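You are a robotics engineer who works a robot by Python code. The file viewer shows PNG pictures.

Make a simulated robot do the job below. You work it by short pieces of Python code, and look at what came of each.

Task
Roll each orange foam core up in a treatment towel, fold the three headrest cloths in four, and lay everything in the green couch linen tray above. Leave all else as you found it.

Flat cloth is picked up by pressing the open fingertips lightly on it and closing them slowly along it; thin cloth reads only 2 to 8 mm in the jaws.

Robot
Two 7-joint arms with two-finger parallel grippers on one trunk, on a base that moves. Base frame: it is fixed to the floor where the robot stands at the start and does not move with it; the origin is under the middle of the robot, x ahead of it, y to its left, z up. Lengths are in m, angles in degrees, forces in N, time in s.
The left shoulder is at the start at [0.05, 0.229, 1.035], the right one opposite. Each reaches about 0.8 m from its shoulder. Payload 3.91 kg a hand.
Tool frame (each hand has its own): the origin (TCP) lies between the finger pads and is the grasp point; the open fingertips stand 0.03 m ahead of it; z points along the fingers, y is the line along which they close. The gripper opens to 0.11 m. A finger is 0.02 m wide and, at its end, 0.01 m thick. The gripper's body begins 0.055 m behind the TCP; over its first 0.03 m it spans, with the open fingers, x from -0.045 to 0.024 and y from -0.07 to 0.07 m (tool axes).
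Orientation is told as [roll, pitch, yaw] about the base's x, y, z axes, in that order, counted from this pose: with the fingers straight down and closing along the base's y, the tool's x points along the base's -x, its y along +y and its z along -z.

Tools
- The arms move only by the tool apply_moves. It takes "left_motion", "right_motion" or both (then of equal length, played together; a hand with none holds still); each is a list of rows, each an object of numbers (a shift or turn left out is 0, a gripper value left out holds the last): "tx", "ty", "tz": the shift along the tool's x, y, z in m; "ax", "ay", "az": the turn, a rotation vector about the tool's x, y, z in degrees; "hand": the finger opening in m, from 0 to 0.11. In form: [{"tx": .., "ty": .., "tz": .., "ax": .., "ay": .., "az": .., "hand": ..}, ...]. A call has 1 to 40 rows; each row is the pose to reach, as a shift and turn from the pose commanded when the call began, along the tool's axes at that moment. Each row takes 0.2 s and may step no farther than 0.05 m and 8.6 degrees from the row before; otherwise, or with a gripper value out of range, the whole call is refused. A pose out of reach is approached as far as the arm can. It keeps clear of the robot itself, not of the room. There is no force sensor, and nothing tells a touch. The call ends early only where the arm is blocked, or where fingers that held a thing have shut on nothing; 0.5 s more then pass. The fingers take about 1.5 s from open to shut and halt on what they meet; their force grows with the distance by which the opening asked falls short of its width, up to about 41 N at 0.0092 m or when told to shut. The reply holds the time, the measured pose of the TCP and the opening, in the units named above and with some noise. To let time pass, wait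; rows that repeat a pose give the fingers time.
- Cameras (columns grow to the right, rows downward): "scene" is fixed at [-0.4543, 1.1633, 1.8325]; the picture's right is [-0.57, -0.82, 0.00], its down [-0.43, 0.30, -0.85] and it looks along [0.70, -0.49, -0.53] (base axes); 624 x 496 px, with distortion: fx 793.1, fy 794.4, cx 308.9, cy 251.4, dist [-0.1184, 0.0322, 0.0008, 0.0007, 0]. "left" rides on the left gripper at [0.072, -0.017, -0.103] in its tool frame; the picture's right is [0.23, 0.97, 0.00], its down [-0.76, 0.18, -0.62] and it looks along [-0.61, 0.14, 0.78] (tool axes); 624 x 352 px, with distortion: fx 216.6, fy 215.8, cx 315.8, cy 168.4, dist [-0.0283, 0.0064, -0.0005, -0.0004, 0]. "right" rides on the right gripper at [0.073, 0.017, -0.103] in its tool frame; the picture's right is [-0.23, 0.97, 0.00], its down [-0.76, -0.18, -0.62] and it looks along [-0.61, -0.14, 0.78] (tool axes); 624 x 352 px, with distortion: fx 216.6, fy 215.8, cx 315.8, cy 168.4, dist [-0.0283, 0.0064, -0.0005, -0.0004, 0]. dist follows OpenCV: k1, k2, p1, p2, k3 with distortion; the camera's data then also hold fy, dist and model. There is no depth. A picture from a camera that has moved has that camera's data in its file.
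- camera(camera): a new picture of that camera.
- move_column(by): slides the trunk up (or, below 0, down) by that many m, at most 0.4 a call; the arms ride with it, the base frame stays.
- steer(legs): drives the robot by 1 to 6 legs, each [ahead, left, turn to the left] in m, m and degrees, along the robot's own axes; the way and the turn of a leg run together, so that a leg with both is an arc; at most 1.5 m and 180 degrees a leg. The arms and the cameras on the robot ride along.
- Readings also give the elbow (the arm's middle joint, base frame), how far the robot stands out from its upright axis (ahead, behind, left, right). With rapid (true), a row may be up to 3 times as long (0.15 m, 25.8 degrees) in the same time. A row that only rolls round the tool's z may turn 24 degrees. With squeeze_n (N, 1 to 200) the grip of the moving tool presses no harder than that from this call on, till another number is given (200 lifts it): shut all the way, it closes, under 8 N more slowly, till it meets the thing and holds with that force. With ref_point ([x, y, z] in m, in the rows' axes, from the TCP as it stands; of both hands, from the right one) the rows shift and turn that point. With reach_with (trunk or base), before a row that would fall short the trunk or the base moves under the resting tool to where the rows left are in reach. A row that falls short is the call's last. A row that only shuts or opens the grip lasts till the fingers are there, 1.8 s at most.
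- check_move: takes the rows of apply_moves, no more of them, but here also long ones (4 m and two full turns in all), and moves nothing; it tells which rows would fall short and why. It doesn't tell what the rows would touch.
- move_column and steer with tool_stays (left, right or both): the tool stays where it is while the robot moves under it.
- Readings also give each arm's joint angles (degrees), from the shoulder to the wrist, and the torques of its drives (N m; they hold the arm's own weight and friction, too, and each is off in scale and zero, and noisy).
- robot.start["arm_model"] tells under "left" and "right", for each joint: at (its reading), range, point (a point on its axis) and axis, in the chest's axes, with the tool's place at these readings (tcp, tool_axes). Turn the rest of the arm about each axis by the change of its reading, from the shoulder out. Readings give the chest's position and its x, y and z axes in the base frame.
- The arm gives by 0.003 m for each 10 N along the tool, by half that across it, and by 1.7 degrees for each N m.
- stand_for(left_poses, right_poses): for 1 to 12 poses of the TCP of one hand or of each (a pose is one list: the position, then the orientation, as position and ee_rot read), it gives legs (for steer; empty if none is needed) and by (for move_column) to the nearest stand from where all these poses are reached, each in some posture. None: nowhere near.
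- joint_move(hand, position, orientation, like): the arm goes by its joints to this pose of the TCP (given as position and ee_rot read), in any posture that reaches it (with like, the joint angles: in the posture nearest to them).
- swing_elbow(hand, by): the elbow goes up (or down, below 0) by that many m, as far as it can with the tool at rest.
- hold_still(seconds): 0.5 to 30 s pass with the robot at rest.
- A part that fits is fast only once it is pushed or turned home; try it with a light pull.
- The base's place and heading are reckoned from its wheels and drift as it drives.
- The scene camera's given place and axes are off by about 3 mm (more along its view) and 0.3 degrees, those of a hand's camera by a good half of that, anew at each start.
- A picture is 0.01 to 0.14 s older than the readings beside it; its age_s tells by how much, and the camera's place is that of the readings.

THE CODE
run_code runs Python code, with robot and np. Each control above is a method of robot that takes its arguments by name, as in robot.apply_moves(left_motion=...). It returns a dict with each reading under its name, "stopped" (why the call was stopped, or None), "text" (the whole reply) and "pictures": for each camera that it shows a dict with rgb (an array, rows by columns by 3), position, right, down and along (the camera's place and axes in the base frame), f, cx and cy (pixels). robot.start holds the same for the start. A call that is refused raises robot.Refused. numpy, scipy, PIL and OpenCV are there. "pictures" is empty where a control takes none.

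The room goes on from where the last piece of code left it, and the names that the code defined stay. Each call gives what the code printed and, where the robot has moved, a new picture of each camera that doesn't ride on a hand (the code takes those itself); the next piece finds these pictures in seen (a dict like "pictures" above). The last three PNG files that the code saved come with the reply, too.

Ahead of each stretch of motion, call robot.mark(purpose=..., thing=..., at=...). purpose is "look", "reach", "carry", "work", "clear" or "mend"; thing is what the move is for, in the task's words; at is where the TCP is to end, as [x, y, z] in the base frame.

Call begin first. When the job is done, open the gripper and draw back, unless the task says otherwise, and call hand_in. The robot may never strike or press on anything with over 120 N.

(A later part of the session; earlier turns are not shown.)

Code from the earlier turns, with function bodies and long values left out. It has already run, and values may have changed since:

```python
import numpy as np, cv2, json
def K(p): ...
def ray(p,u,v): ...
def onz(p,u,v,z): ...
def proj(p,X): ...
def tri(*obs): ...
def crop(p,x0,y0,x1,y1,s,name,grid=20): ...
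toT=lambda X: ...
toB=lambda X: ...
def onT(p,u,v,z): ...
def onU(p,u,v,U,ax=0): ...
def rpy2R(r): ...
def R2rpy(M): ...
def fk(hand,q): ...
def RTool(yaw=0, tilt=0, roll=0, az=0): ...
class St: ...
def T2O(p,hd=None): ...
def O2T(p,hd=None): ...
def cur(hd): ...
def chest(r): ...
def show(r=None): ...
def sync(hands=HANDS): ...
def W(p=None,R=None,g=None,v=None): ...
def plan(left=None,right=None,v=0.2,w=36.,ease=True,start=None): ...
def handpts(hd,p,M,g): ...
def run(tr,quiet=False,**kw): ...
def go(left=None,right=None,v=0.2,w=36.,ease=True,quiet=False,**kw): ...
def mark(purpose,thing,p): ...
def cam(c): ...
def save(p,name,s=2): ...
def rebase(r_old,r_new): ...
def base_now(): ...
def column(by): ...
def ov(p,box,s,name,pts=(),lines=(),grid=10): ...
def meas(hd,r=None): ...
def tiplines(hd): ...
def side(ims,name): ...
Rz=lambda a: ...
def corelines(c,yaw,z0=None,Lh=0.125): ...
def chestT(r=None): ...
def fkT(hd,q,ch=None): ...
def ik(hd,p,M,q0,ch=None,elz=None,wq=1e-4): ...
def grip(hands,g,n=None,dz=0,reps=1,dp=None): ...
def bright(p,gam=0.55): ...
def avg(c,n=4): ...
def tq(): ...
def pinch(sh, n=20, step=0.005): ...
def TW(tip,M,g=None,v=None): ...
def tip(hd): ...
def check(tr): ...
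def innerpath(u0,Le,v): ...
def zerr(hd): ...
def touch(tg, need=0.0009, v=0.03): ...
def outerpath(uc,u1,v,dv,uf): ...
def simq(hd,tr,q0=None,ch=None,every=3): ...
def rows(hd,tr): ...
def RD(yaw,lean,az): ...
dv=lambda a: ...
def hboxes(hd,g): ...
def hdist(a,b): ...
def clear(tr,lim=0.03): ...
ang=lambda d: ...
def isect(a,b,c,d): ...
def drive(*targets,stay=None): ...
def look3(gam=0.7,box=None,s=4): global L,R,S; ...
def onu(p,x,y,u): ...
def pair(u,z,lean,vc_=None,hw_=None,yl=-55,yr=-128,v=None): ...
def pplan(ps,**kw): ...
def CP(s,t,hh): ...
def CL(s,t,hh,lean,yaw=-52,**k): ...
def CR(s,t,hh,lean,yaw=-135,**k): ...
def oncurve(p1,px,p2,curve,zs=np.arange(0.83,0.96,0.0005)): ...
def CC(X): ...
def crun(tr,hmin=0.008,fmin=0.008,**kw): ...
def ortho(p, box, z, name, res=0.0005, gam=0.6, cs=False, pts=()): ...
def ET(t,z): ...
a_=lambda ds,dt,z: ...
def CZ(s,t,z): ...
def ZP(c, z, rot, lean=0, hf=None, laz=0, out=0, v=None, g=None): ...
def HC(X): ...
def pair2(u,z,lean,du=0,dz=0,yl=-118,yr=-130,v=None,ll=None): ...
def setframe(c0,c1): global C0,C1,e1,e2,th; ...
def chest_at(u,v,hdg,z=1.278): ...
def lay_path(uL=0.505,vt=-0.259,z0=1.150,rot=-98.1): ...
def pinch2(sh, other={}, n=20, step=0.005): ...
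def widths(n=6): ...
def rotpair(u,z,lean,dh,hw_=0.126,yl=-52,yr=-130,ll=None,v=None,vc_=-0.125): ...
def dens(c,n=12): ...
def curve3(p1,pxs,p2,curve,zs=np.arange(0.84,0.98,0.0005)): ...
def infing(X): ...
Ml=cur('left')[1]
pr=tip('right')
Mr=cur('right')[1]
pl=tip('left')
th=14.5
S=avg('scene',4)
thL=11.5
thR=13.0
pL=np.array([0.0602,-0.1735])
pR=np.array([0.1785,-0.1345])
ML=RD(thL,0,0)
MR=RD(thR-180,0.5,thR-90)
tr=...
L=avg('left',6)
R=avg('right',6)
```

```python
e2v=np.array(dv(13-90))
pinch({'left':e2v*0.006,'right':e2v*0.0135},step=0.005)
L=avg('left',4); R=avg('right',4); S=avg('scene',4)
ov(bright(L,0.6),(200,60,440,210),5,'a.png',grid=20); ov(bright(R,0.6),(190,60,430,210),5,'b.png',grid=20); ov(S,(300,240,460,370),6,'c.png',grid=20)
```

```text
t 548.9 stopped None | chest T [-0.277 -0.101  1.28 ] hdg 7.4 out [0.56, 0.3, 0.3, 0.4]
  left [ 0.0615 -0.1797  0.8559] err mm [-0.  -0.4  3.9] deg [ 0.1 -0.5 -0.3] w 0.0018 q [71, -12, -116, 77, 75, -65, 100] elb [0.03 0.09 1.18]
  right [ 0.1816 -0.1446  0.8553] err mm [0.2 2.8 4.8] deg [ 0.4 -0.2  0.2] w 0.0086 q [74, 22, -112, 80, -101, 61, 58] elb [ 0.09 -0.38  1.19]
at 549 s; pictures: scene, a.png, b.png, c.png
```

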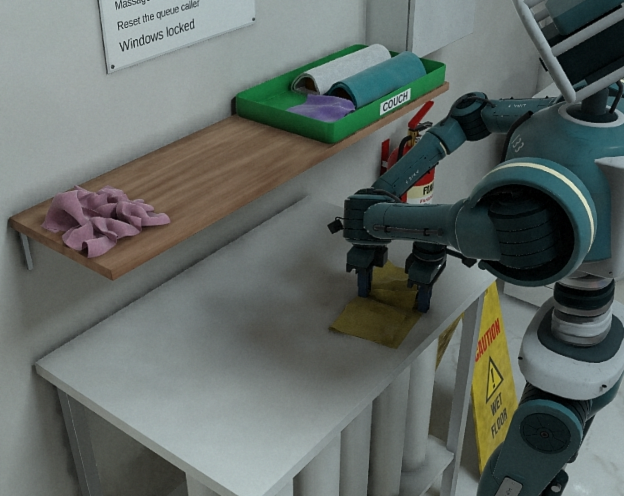

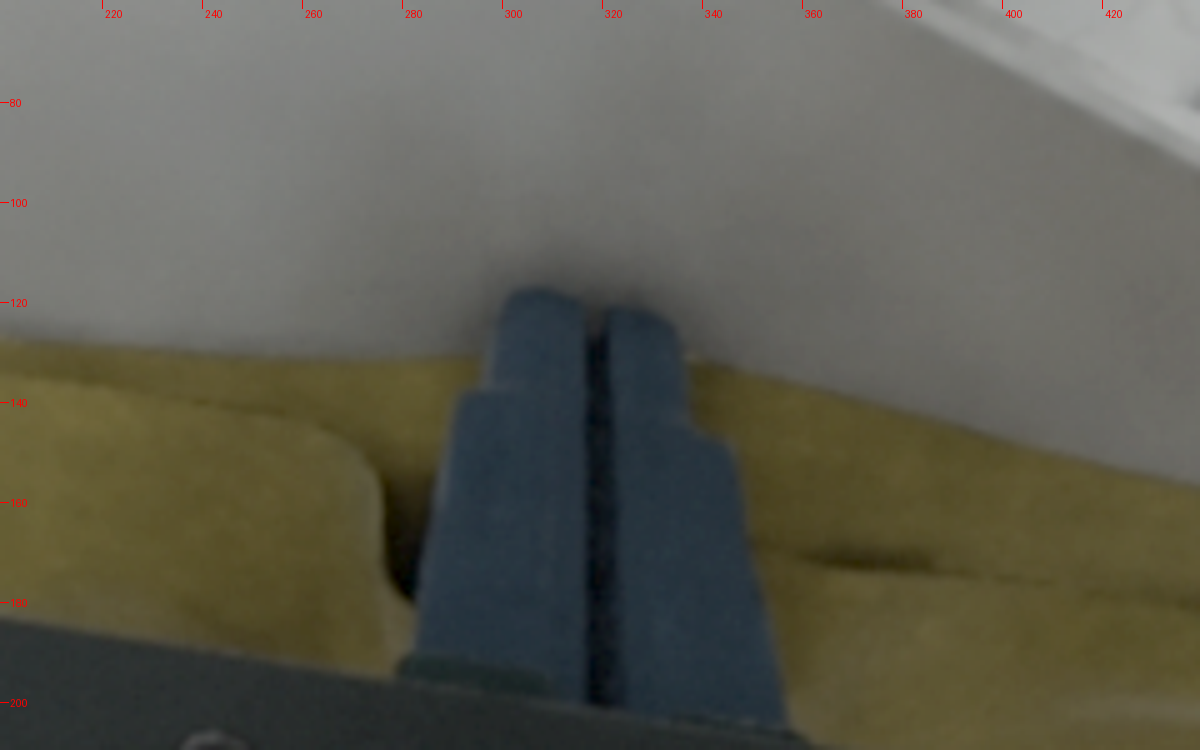

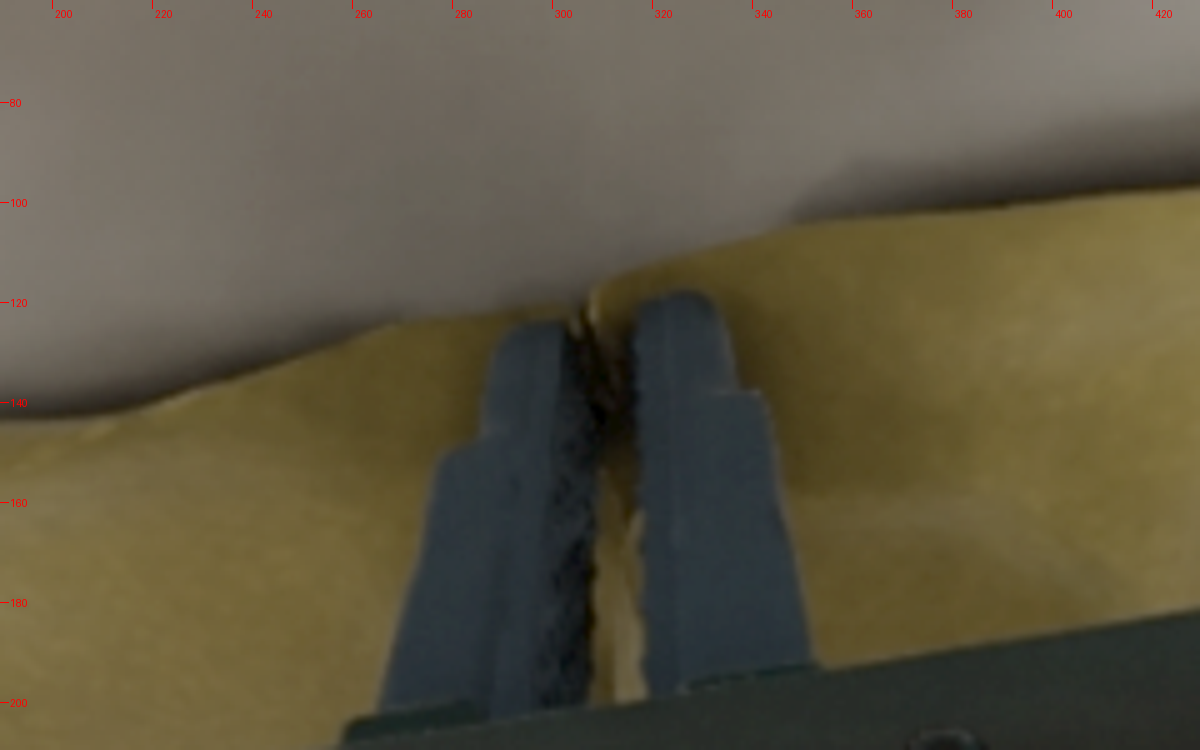

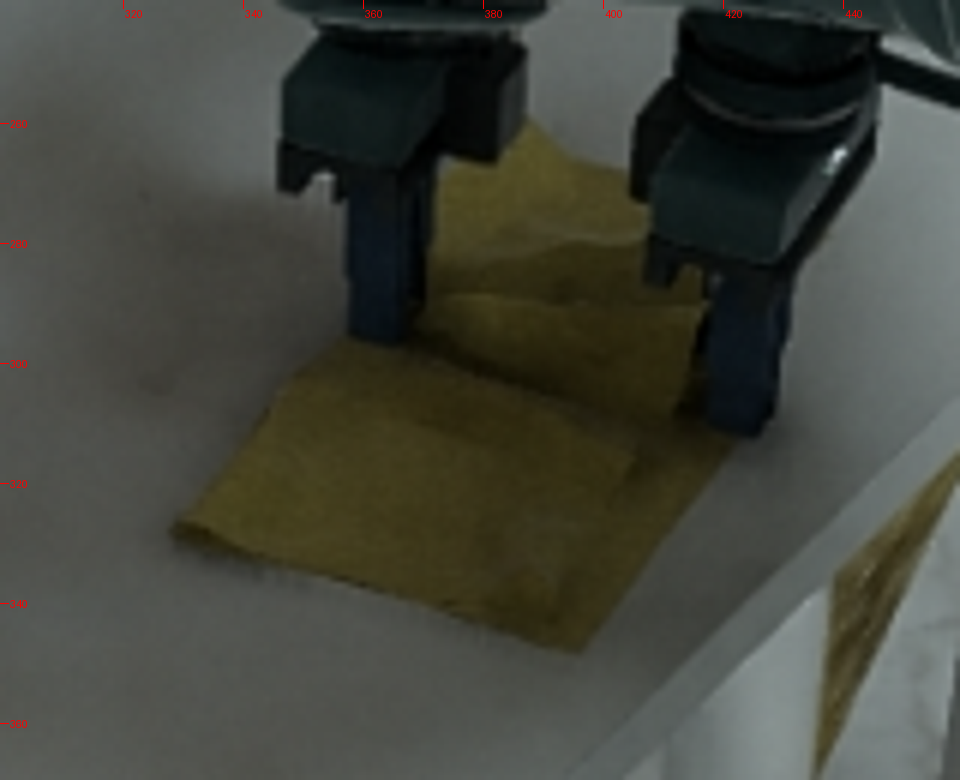

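```python
tl,trr=tip('left')[:2],tip('right')[:2]
ctr=(tl+trr)/2; half=np.linalg.norm(trr-tl)/2; az0=float(np.degrees(np.arctan2(*(trr-tl)[::-1]))); th=13.0; print(ctr,half,az0)
mark('work','yellow headrest cloth, second fold',(*(ctr-[.03,0]),1.05))
tr=pplan([ZP(ctr,0.84,0,v=0.05),ZP(ctr-[.005,0],0.90,0),ZP(ctr-[.022,0],0.965,-4),ZP(ctr-[.03,0],1.025,-25)],v=0.09,w=30)
crun(tr,fmin=0.002)
look3(box=(300,140,500,360))
```

```text
[ 0.1215 -0.1635] 0.06205100554792372 14.795650849437235
rows 14 clear {('left', 'tip', 'table'): (-0.0036, 0), ('left', 'fing', 'table'): (0.0264, 0), ('right', 'tip', 'table'): (-0.0047, 0), ('right', 'fing', 'table'): (0.0253, 0), 'hands': (0.0318, 11)}
every row is in reach
t 552.2 stopped None | chest T [-0.276 -0.101  1.279] hdg 7.4 out [0.52, 0.3, 0.3, 0.47]
  left [ 0.031  -0.1535  1.0548] err mm [ 0.5 -1.  -0.2] deg [ 0.2  0.2 -0.1] w 0.0018 q [92, -2, -98, 104, 90, -82, 86] elb [0.05 0.14 1.29]
  right [ 0.1528 -0.1748  1.0555] err mm [ 0.2 -0.3  0.5] deg [-0.  -0.1  0. ] w 0.0025 q [96, 37, -104, 107, -89, 79, 89] elb [ 0.08 -0.46  1.3 ]
at 552 s; pictures: scene, a.png, b.png, c.png
```

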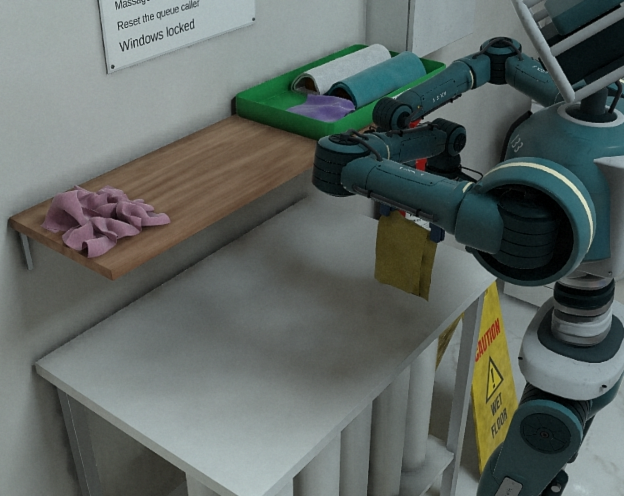

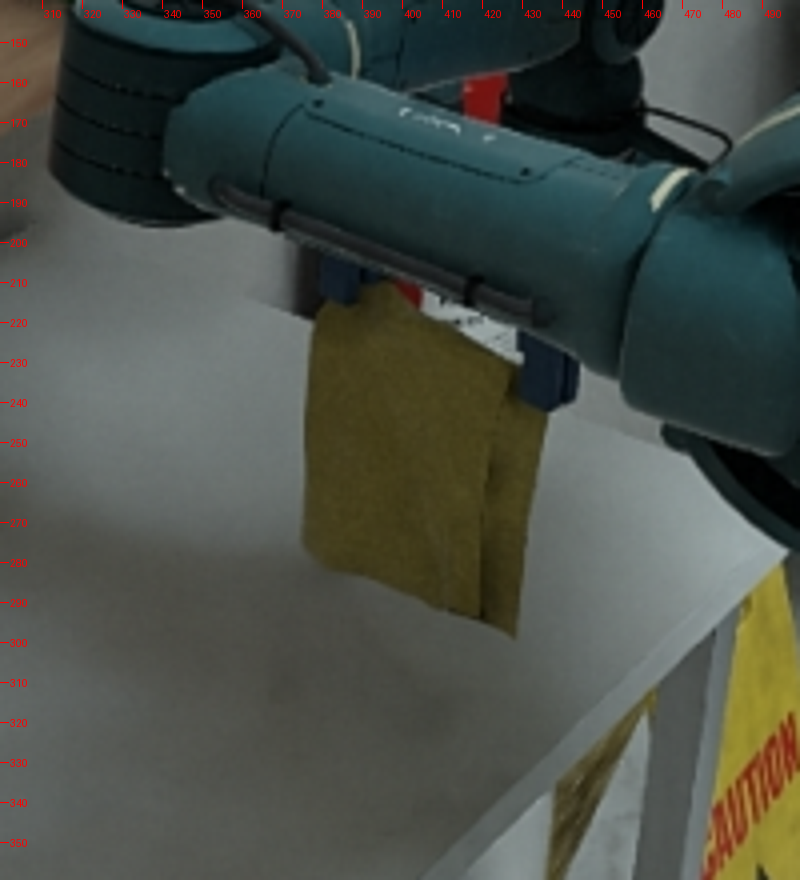

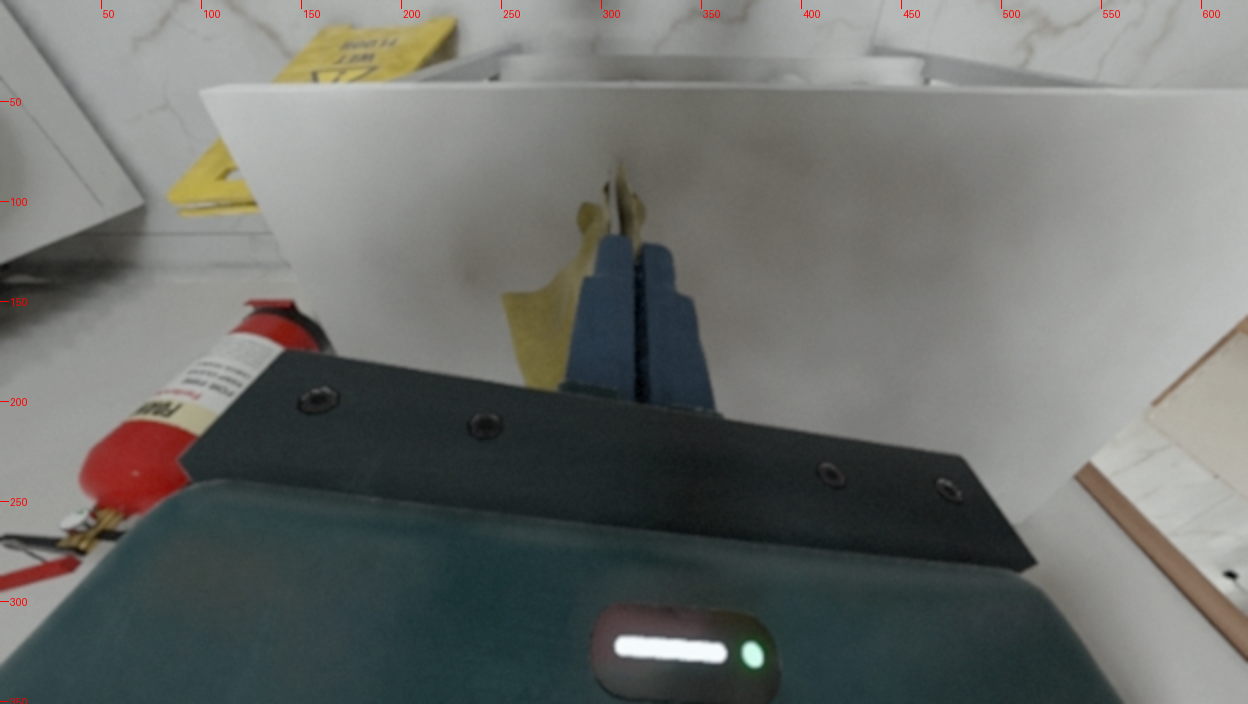

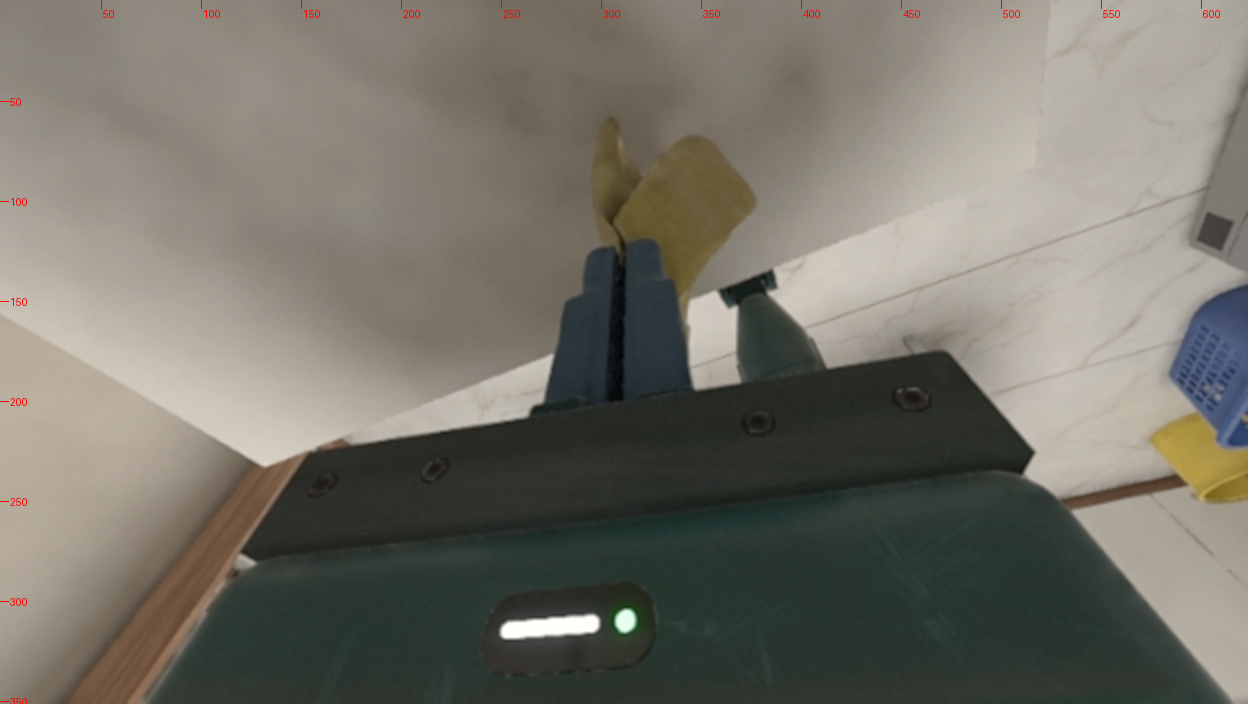

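```python
L=avg('left',6); R=avg('right',6); S=avg('scene',4)
ov(bright(R,0.6),(270,40,400,180),8,'a.png',grid=10); ov(bright(L,0.6),(230,60,360,200),8,'b.png',grid=10)
print(tip('left'),tip('right'))
for a,b in [((378,100),(250,146)),((347,67),(250,146)),((378,100),(275,143)),((347,67),(262,190)),((378,100),(262,190))]:
    print(a,b,tri((R,*a),(L,*b)))
print('near corner',tri((S,428.5,299),(L,309,80)))
print('fold end left half',tri((S,375.5,276),(R,304,58)))
```

```text
[ 0.0305 -0.1525  1.025 ] [ 0.1526 -0.1745  1.025 ]
(378, 100) (250, 146) (array([ 0.1091, -0.2339,  0.9214]), [0.0025, 0.0025])
(347, 67) (250, 146) (array([ 0.1395, -0.2311,  0.8817]), [0.0195, 0.0195])
(378, 100) (275, 143) (array([ 0.1085, -0.2188,  0.9139]), [0.0134, 0.0134])
(347, 67) (262, 190) (array([ 0.1627, -0.217 ,  0.9482]), [0.006, 0.006])
(378, 100) (262, 190) (array([ 0.136 , -0.2202,  0.9747]), [0.0056, 0.0056])
near corner (array([ 0.0371, -0.1619,  0.8731]), [0.0018, 0.0018])
fold end left half (array([ 0.1746, -0.1697,  0.8704]), [0.0007, 0.0007])
at 554 s; pictures: a.png, b.png
```

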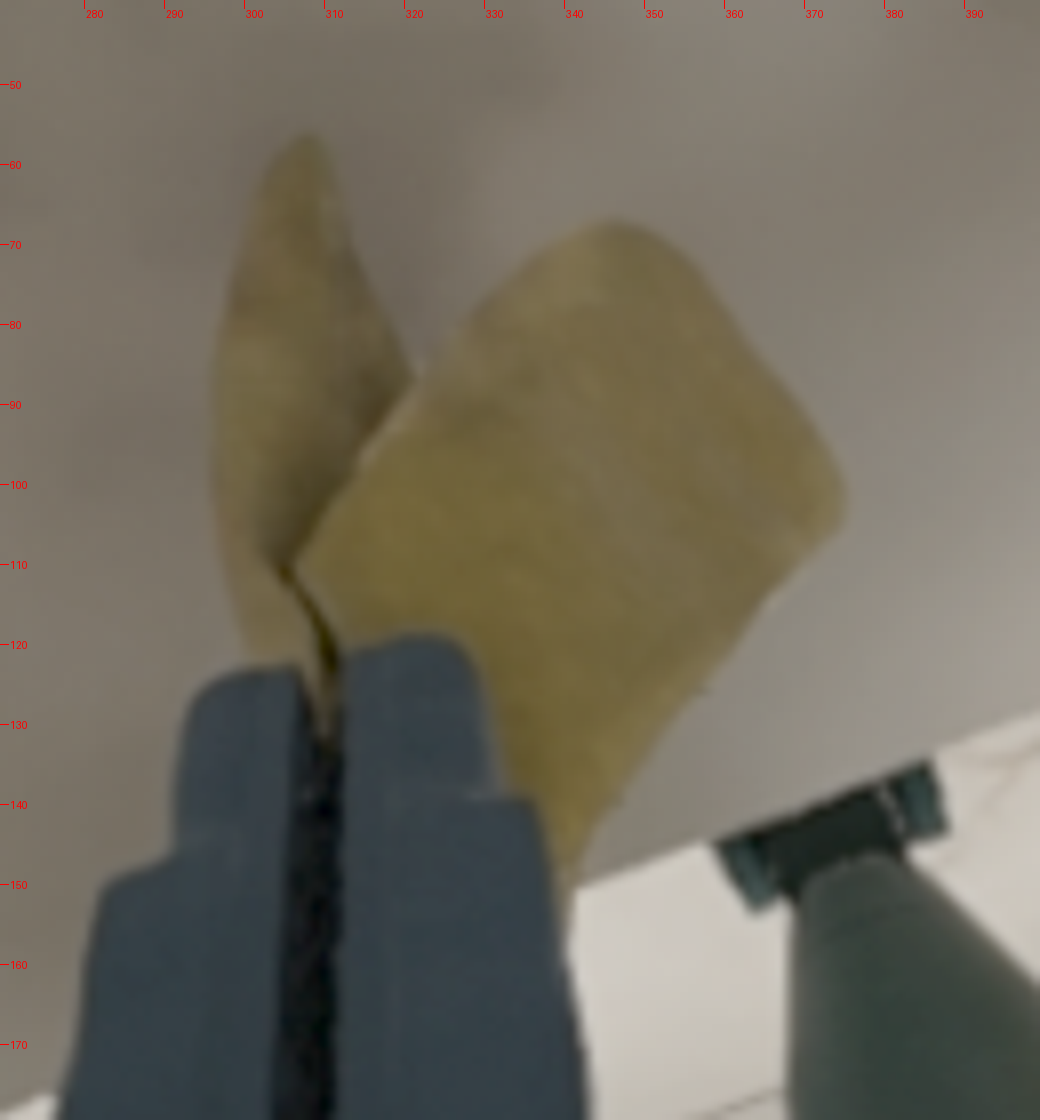

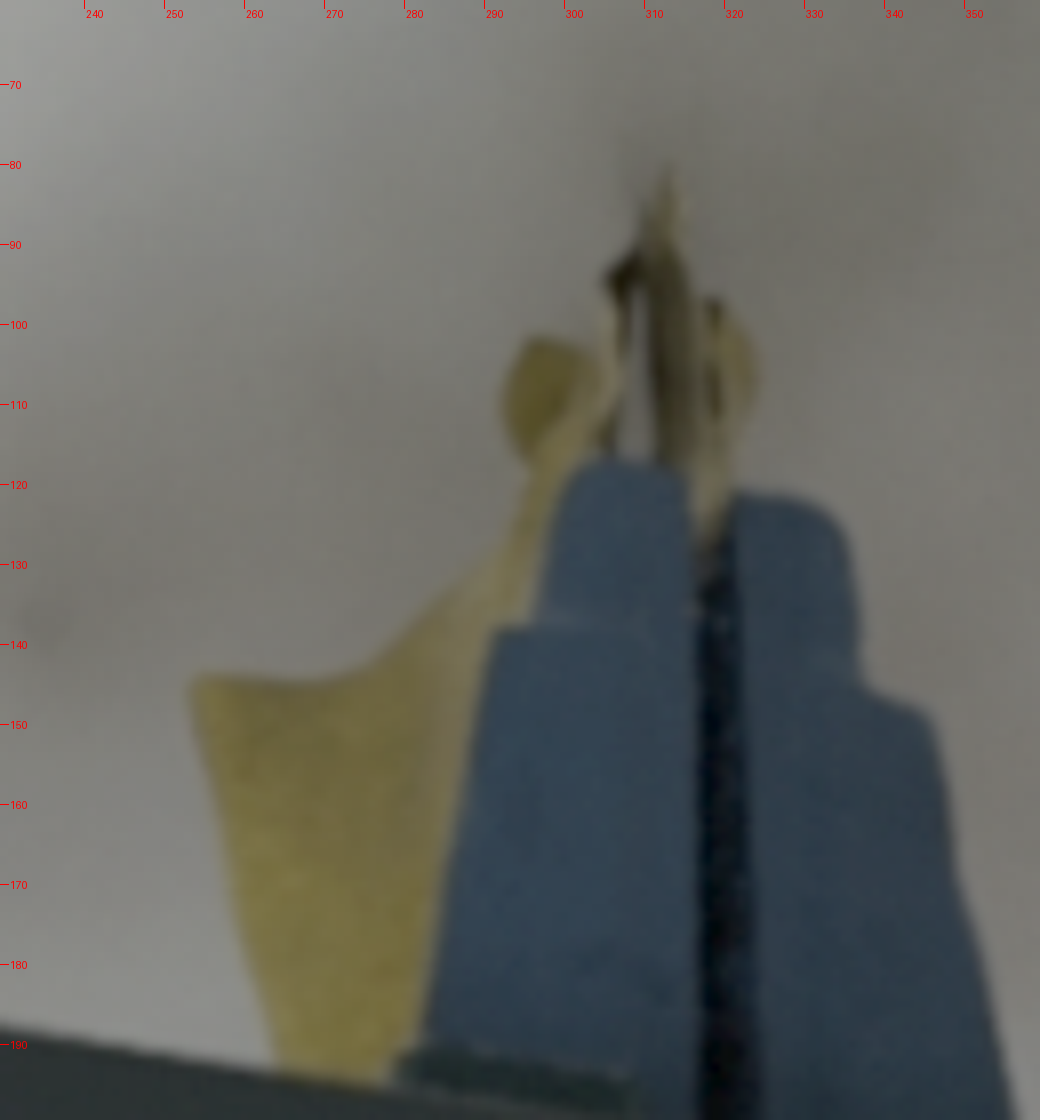

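```python
vt=-0.2475
mark('carry','yellow headrest cloth, to the tray',(0.335,vt,1.207))
c,h0=base_now(); drive((c[0],c[1],-9.4)); h1=base_now()[1]
cn=(tip('left')[:2]+tip('right')[:2])/2; rot_now=-25+(h1-h0); rf=-90-az0; print(cn,rot_now,rf)
tr=pplan([ZP(cn+[.045,.005],1.14,rot_now-24,12),ZP((0.18,-0.262),1.275,rf+6,28,out=1),ZP((0.27,-0.257),1.362,rf,44,out=2),ZP((0.34,vt),1.365,rf,51,out=3),ZP((0.46,vt),1.35,rf,60,out=3)],v=0.13,w=30)
crun(tr)
look3(box=(200,0,480,170))
```

```text
legs [[0.0, 0.0, -16.835]]
t 555.3 stopped None | chest T [-0.276 -0.101  1.279] hdg -9.5 out [0.52, 0.3, 0.3, 0.47]
  left [ 0.0024 -0.2402  1.0549] err mm [0. 0. 0.] deg [-0. -0.  0.] w 0.0018 q [92, -2, -98, 104, 90, -81, 86] elb [0.11 0.04 1.29]
  right [ 0.1121 -0.3002  1.0551] err mm [0. 0. 0.] deg [-0.  0.  0.] w 0.0025 q [96, 37, -104, 107, -89, 79, 89] elb [-0.04 -0.55  1.3 ]
[ 0.0573 -0.2703] -41.91611572817352 -104.79565084943724
rows 25 clear {'hands': (0.0325, 6)}
every row is in reach
t 561.0 stopped None | chest T [-0.276 -0.101  1.279] hdg -9.5 out [0.78, 0.3, 0.3, 0.34]
  left [ 0.4337 -0.1844  1.3648] err mm [-0.3 -0.5 -0.2] deg [ 0.1 -0.1  0.2] w 0.0018 q [112, 2, -95, 49, 59, -66, -30] elb [0.09 0.06 1.39]
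  right [ 0.4331 -0.3124  1.3649] err mm [-0.9 -1.2 -0.1] deg [-0.2  0.1  0.1] w 0.0025 q [108, 12, -89, 46, -106, 50, 121] elb [ 0.02 -0.43  1.37]
at 561 s; pictures: scene, a.png, b.png, c.png
```

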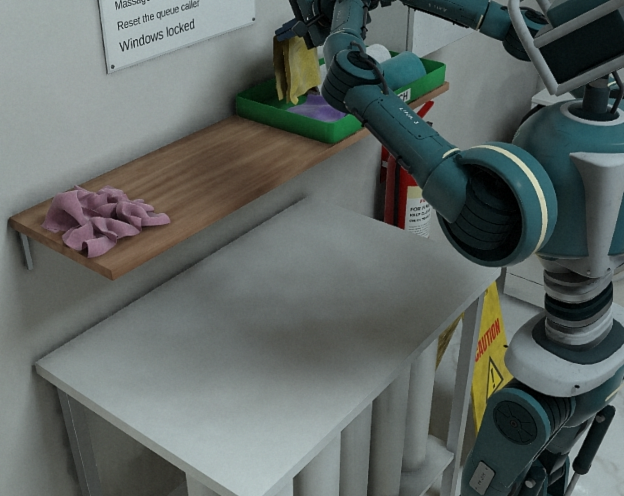

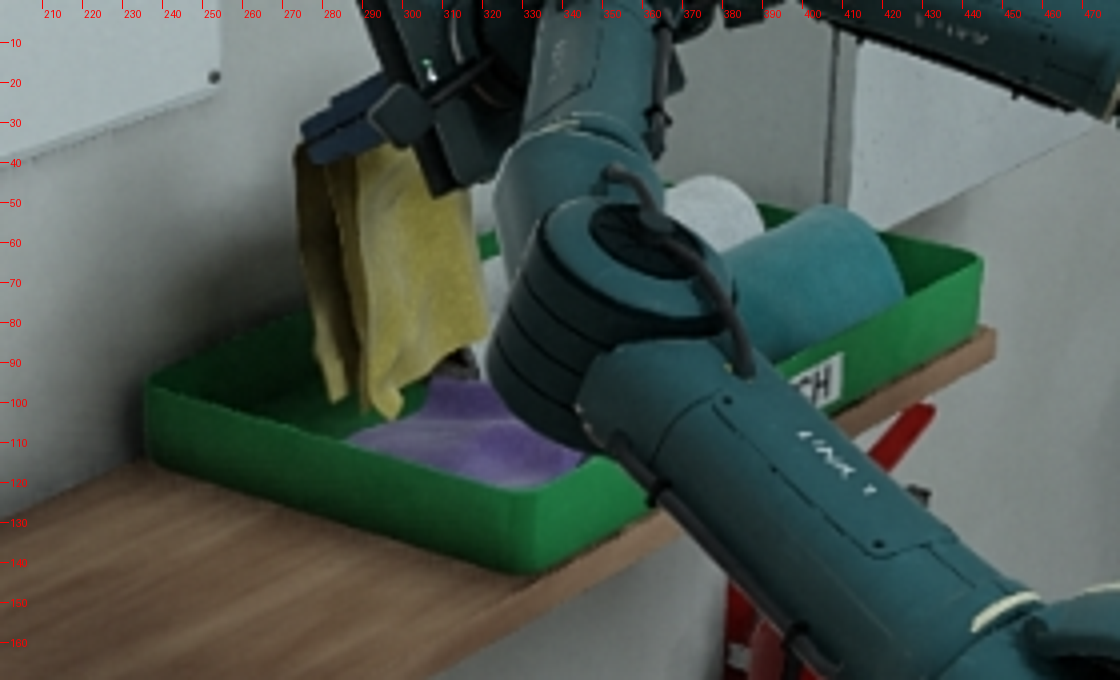

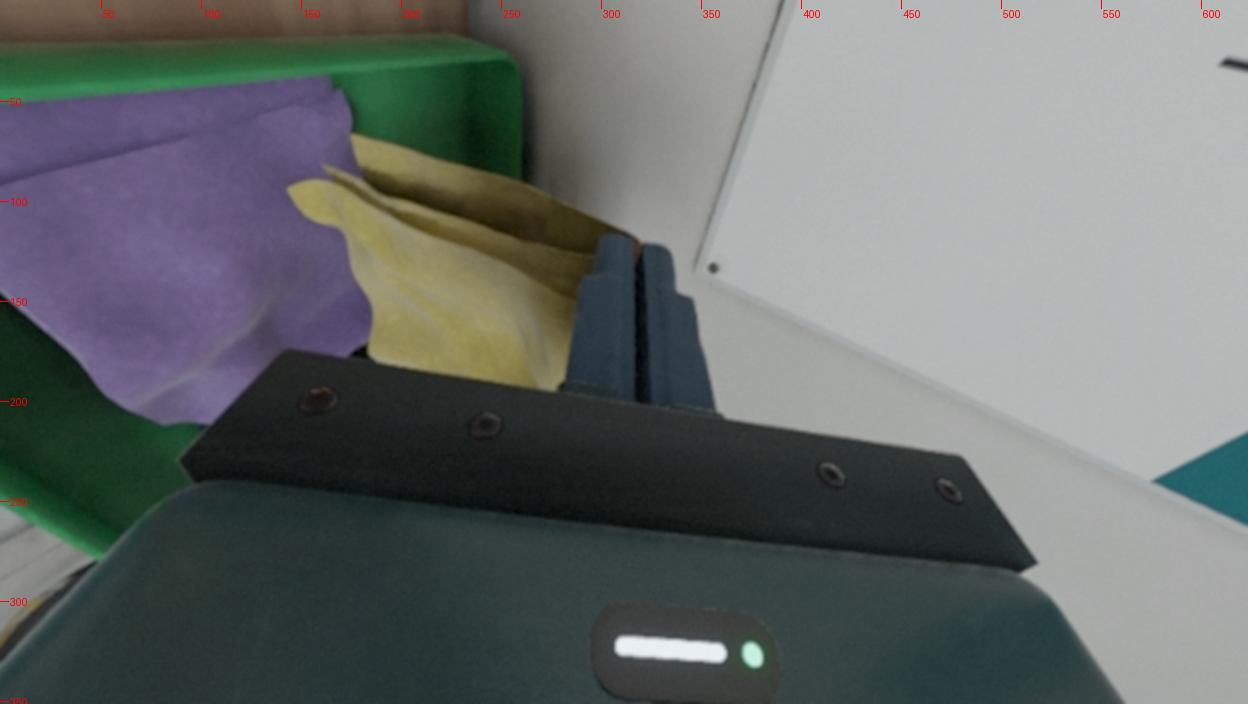

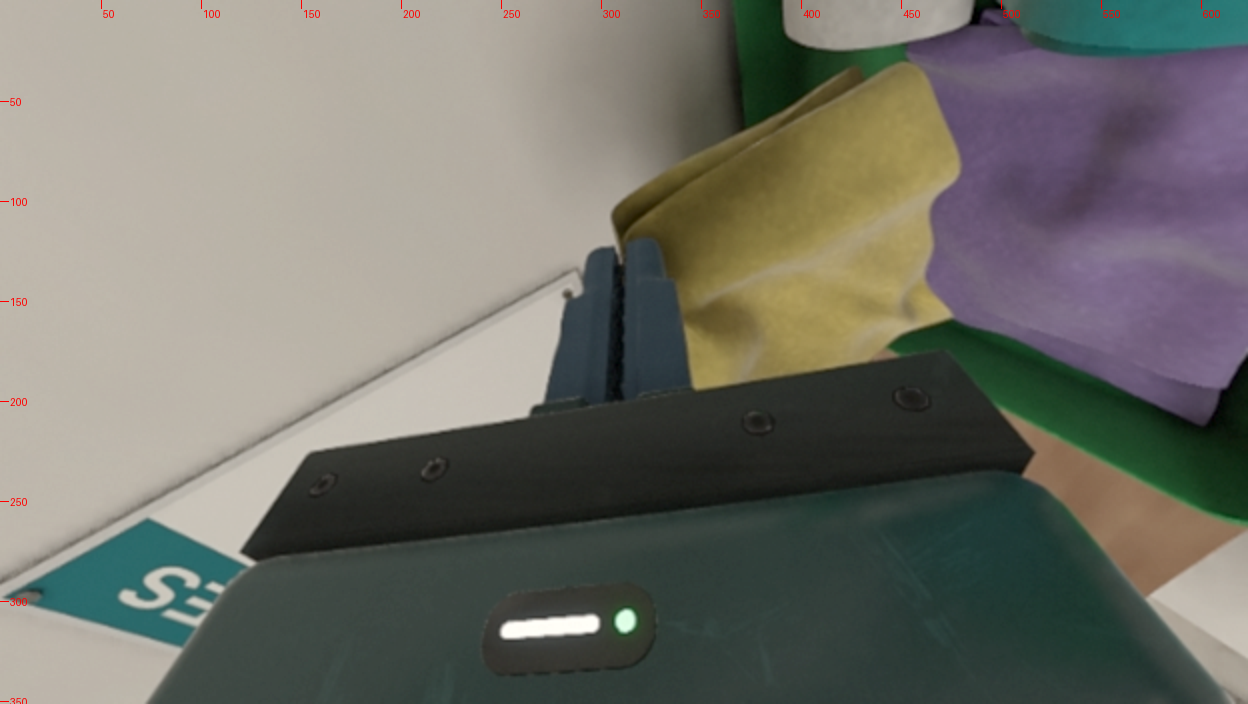

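```python
print('rim inner top (L):',[onz(L,*p,1.197).round(3).tolist() for p in [(5,48),(80,44),(160,38),(240,31)]])
print('roll ends (R):',[onz(R,*p,1.19).round(3).tolist() for p in [(420,24),(560,27)]])
print('low-left outer',tri((L,176,67),(S,285,100)),' nub',tri((L,144,95),(S,297,103)))
print('low right',onz(R,452,31,1.20).round(3),onz(R,428,33,1.20).round(3))
print('purple L',[onz(L,*p,1.157).round(3).tolist() for p in [(165,39),(175,55),(0,147),(55,200),(80,211)]])
land=[ZP((0.503,vt),1.32,rf,62,out=3,v=0.09),ZP((0.508,vt),1.293,rf,62,out=3,v=0.06)]
lay=[ZP((0.465,vt),1.286,rf,56,out=3),ZP((0.427,vt),1.272,rf,48,out=3),ZP((0.391,vt),1.248,rf,38,out=3),ZP((0.363,vt),1.215,rf,27,out=3),ZP((0.345,vt),1.18,rf,18,out=3)]
tr=pplan(land+lay,v=0.07,w=25); check(tr)
```

```text
rim inner top (L): [[0.371, -0.165, 1.197], [0.402, -0.166, 1.197], [0.455, -0.165, 1.197], [0.543, -0.163, 1.197]]
roll ends (R): [[0.508, -0.332, 1.19], [0.401, -0.329, 1.19]]
low-left outer (array([ 0.4469, -0.1873,  1.211 ]), [0.0079, 0.0079])  nub (array([ 0.4251, -0.2082,  1.2006]), [0.0036, 0.0036])
low right [ 0.467 -0.329  1.2  ] [ 0.491 -0.327  1.2  ]
purple L [[0.482, -0.178, 1.157], [0.488, -0.194, 1.157], [0.343, -0.24, 1.157], [0.345, -0.303, 1.157], [0.353, -0.329, 1.157]]
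rows 20 clear {('left', 'tip', 'trayL'): (0.0072, 19), ('left', 'fing', 'trayL'): (0.0069, 19), ('left', 'fing', 'trayF'): (0.0165, 19), ('left', 'tip', 'shelf'): (0.0275, 19), ('right', 'fing', 'trayF'): (0.0164, 19), ('right', 'tip', 'shelf'): (0.0273, 19), 'hands': (0.0431, 0)}
every row is in reach
at 564 s; pictures: scene
```

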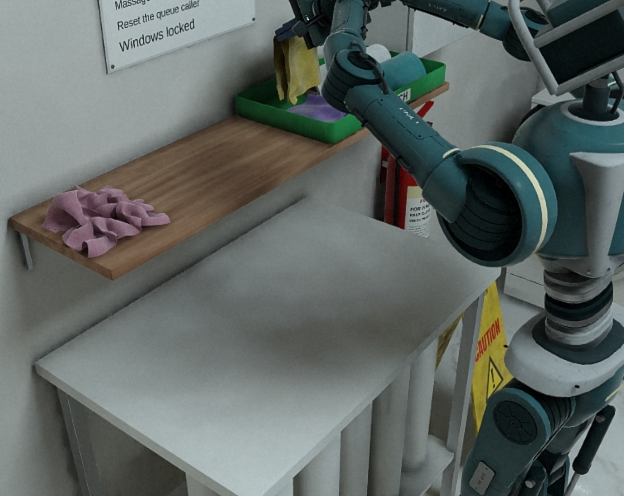

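```python
vt=-0.2435
land=[ZP((0.503,vt),1.32,rf,62,out=3,v=0.09),ZP((0.508,vt),1.293,rf,62,out=3,v=0.06)]
lay=[ZP((0.465,vt),1.286,rf,56,out=3),ZP((0.427,vt),1.272,rf,48,out=3),ZP((0.391,vt),1.248,rf,38,out=3),ZP((0.363,vt),1.215,rf,27,out=3),ZP((0.345,vt),1.182,rf,18,out=3)]
tr=pplan(land+lay,v=0.07,w=25); crun(tr,fmin=0.002)
look3(box=(200,0,480,170))
```

```text
rows 20 clear {('left', 'tip', 'trayL'): (0.0032, 19), ('left', 'fing', 'trayL'): (0.008, 19), ('left', 'fing', 'trayF'): (0.0175, 19), ('left', 'tip', 'shelf'): (0.0295, 19), ('right', 'fing', 'trayF'): (0.0173, 19), ('right', 'tip', 'shelf'): (0.0293, 19), 'hands': (0.0431, 0)}
every row is in reach
t 568.3 stopped None | chest T [-0.276 -0.101  1.28 ] hdg -9.5 out [0.69, 0.3, 0.3, 0.35]
  left [ 0.3353 -0.1807  1.2107] err mm [-0.5 -0.8  0.2] deg [0.  0.2 0. ] w 0.0018 q [101, 6, -88, 55, 84, -87, -33] elb [0.11 0.08 1.34]
  right [ 0.3354 -0.3077  1.2107] err mm [-0.4 -0.6  0.2] deg [-0.   0.2 -0.1] w 0.0025 q [102, 14, -91, 51, -88, 81, 120] elb [ 0.02 -0.44  1.34]
at 568 s; pictures: scene, a.png, b.png, c.png
```

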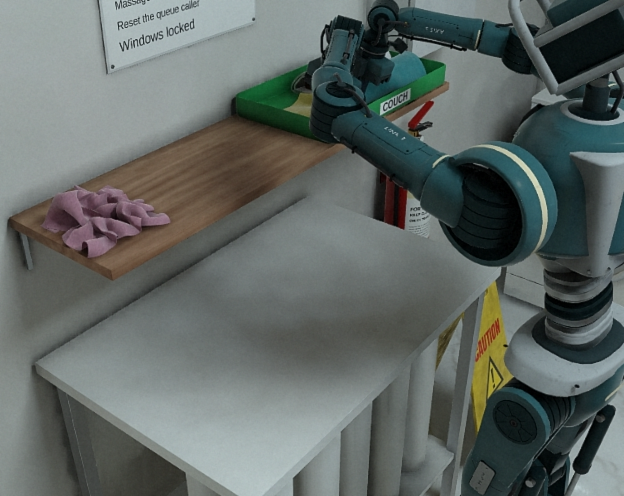

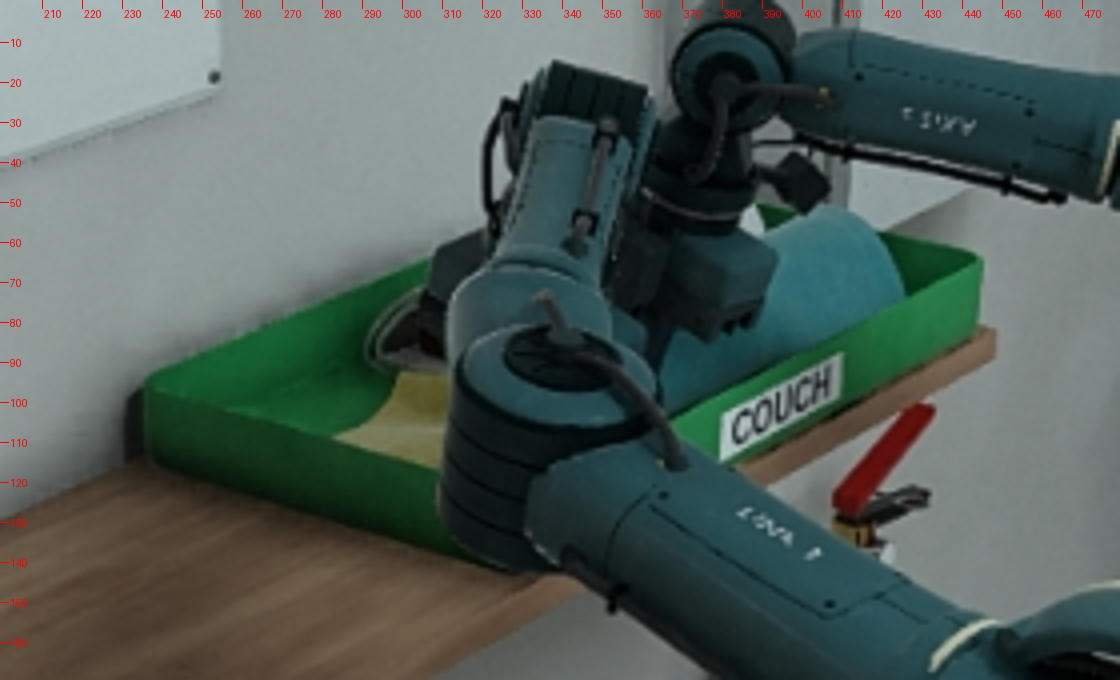

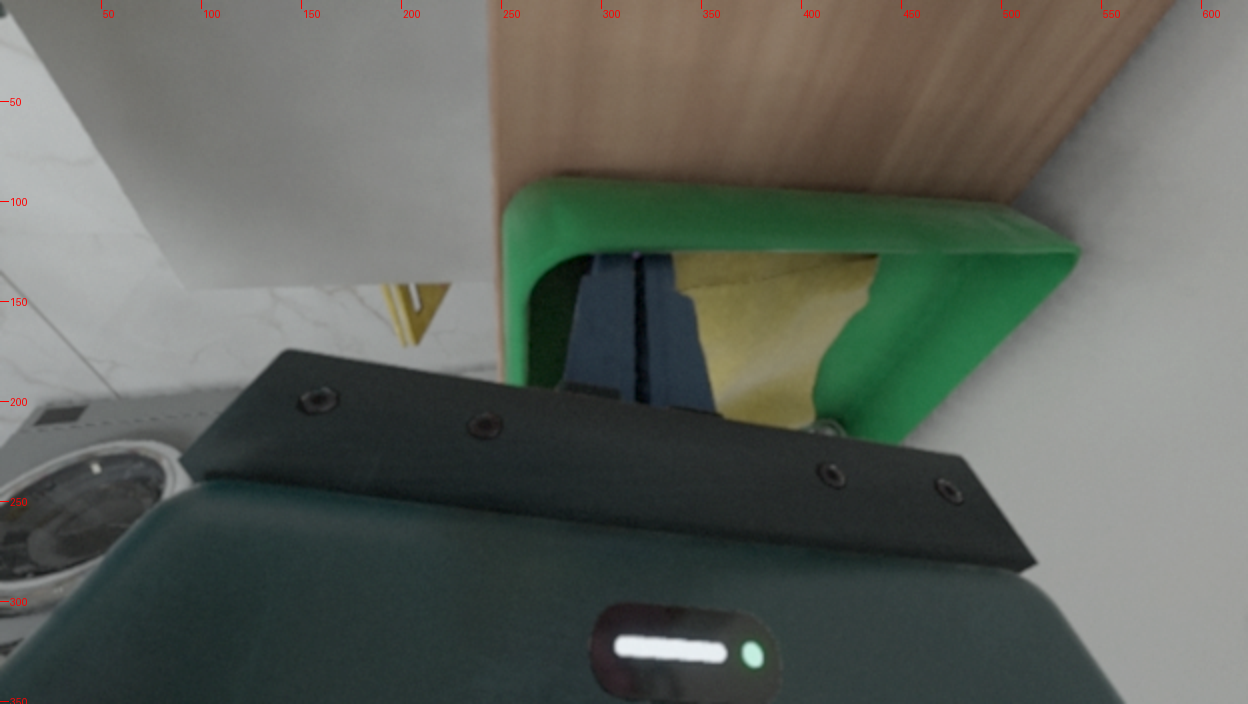

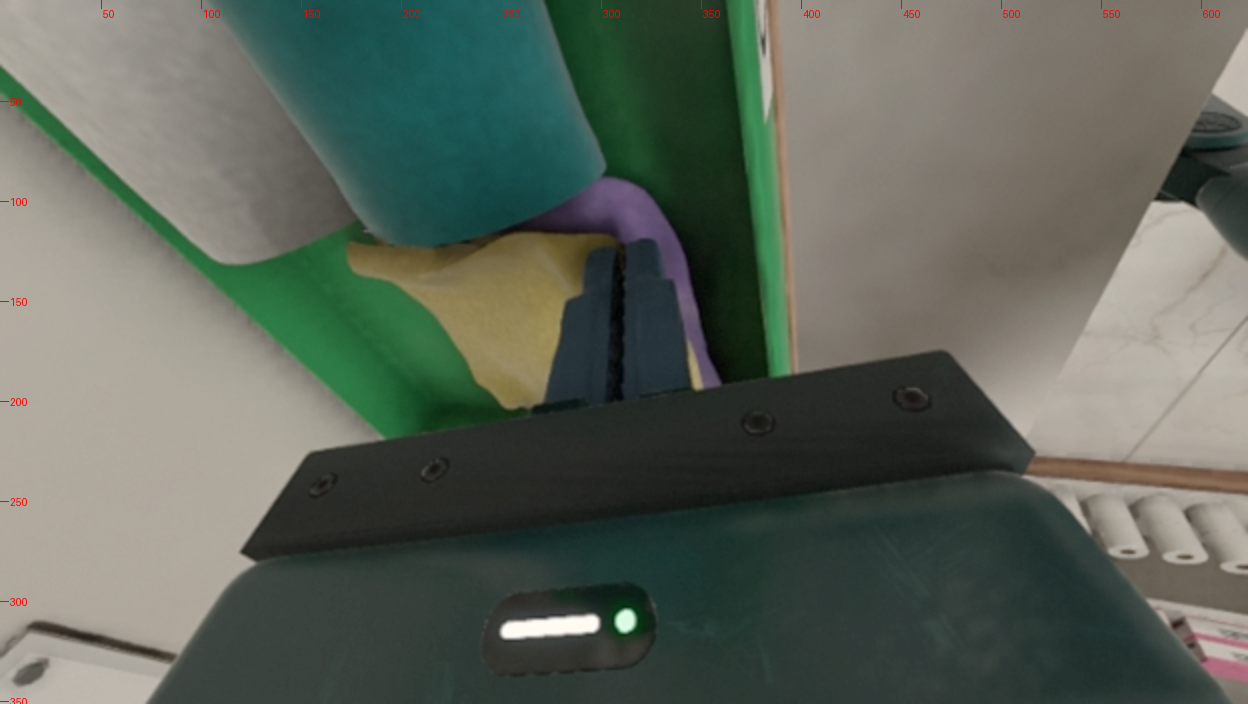

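```python
mark('clear','yellow headrest cloth',(0.33,vt,1.30))
tr=pplan([ZP((0.343,vt),1.174,rf,17,out=3,v=0.04),ZP((0.340,vt),1.175,rf,17,out=3,g=0.016),ZP((0.332,vt),1.215,rf,18,out=3,g=0.018,v=0.06),ZP((0.335,vt+0.012),1.28,rf,22,out=0,hf=0.085,g=0.018)],v=0.1,w=25)
crun(tr,fmin=0.002)
look3(box=(200,0,480,170))
ov(bright(L,0.7),(220,70,440,220),5,'b.png',grid=20); ov(bright(R,0.7),(170,30,400,220),5,'c.png',grid=20)
```

```text
rows 11 clear {('left', 'tip', 'shelf'): (0.0209, 2), ('left', 'tip', 'trayF'): (0.0107, 4), ('left', 'tip', 'trayL'): (0.0029, 4), ('left', 'fing', 'trayF'): (0.0022, 2), ('left', 'fing', 'trayL'): (-0.0003, 2), ('right', 'tip', 'shelf'): (0.0208, 2), ('right', 'tip', 'trayF'): (0.0106, 5), ('right', 'fing', 'trayF'): (0.0024, 2), 'hands': (0.0431, 0)}
every row is in reach
Traceback (most recent call last):
  File "code211", line 3, in <module>
    crun(tr,fmin=0.002)
    ~~~~^^^^^^^^^^^^^^^
  File "code103", line 6, in crun
    if k!='hands' and k[1] not in('tip',) and x[0]<fmin and not (x[1]==0): raise RuntimeError('too close %s %s'%(k,x))
                                                                           ^^^^^^^^^^^^^^^^^^^^^^^^^^^^^^^^^^^^^^^^^^^
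RuntimeError: too close ('left', 'fing', 'trayL') (-0.0003, 2)
at 568 s; pictures: scene
```

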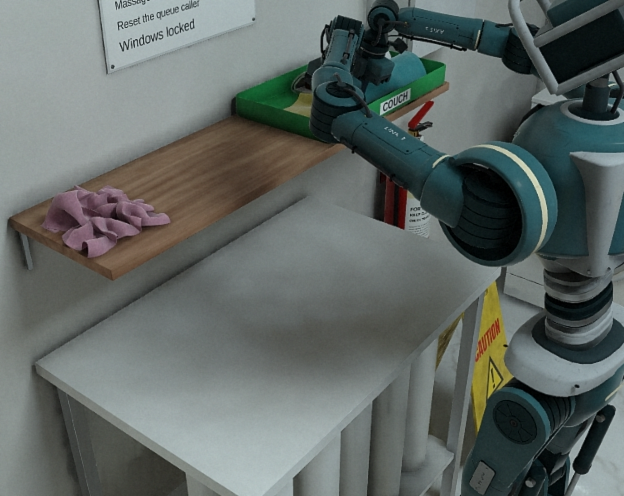

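```python
vt=-0.2465
tr=pplan([ZP((0.347,vt),1.175,rf,17,out=2,v=0.04),ZP((0.346,vt),1.176,rf,17,out=2,g=0.015),ZP((0.338,vt),1.215,rf,18,out=2,g=0.017,v=0.06),ZP((0.335,vt+0.012),1.28,rf,22,out=0,hf=0.085,g=0.018)],v=0.1,w=25)
crun(tr,fmin=0.002)
look3(box=(200,0,480,170))
ov(bright(L,0.7),(220,70,440,220),5,'b.png',grid=20); ov(bright(R,0.7),(170,30,400,220),5,'c.png',grid=20)
```

```text
rows 10 clear {('left', 'tip', 'shelf'): (0.022, 1), ('left', 'tip', 'trayL'): (0.0053, 0), ('left', 'fing', 'trayF'): (0.0088, 2), ('left', 'fing', 'trayL'): (0.0029, 1), ('left', 'tip', 'trayF'): (0.017, 4), ('right', 'tip', 'shelf'): (0.0219, 1), ('right', 'fing', 'trayF'): (0.0088, 2), ('right', 'tip', 'trayF'): (0.0171, 4), 'hands': (0.04, 1)}
every row is in reach
t 570.8 stopped None | chest T [-0.276 -0.101  1.279] hdg -9.5 out [0.68, 0.3, 0.32, 0.35]
  left [ 0.3242 -0.1498  1.3077] err mm [ 0.4 -0.3 -0.1] deg [-0.2  0.2  0.2] w 0.0162 q [111, 8, -86, 57, 86, -95, -34] elb [0.1  0.09 1.39]
  right [ 0.3234 -0.3204  1.3082] err mm [-0.4 -0.9  0.4] deg [ 0.   0.3 -0.2] w 0.0187 q [111, 14, -89, 50, -88, 88, 119] elb [ 0.01 -0.44  1.39]
at 571 s; pictures: scene, a.png, b.png, c.png
```

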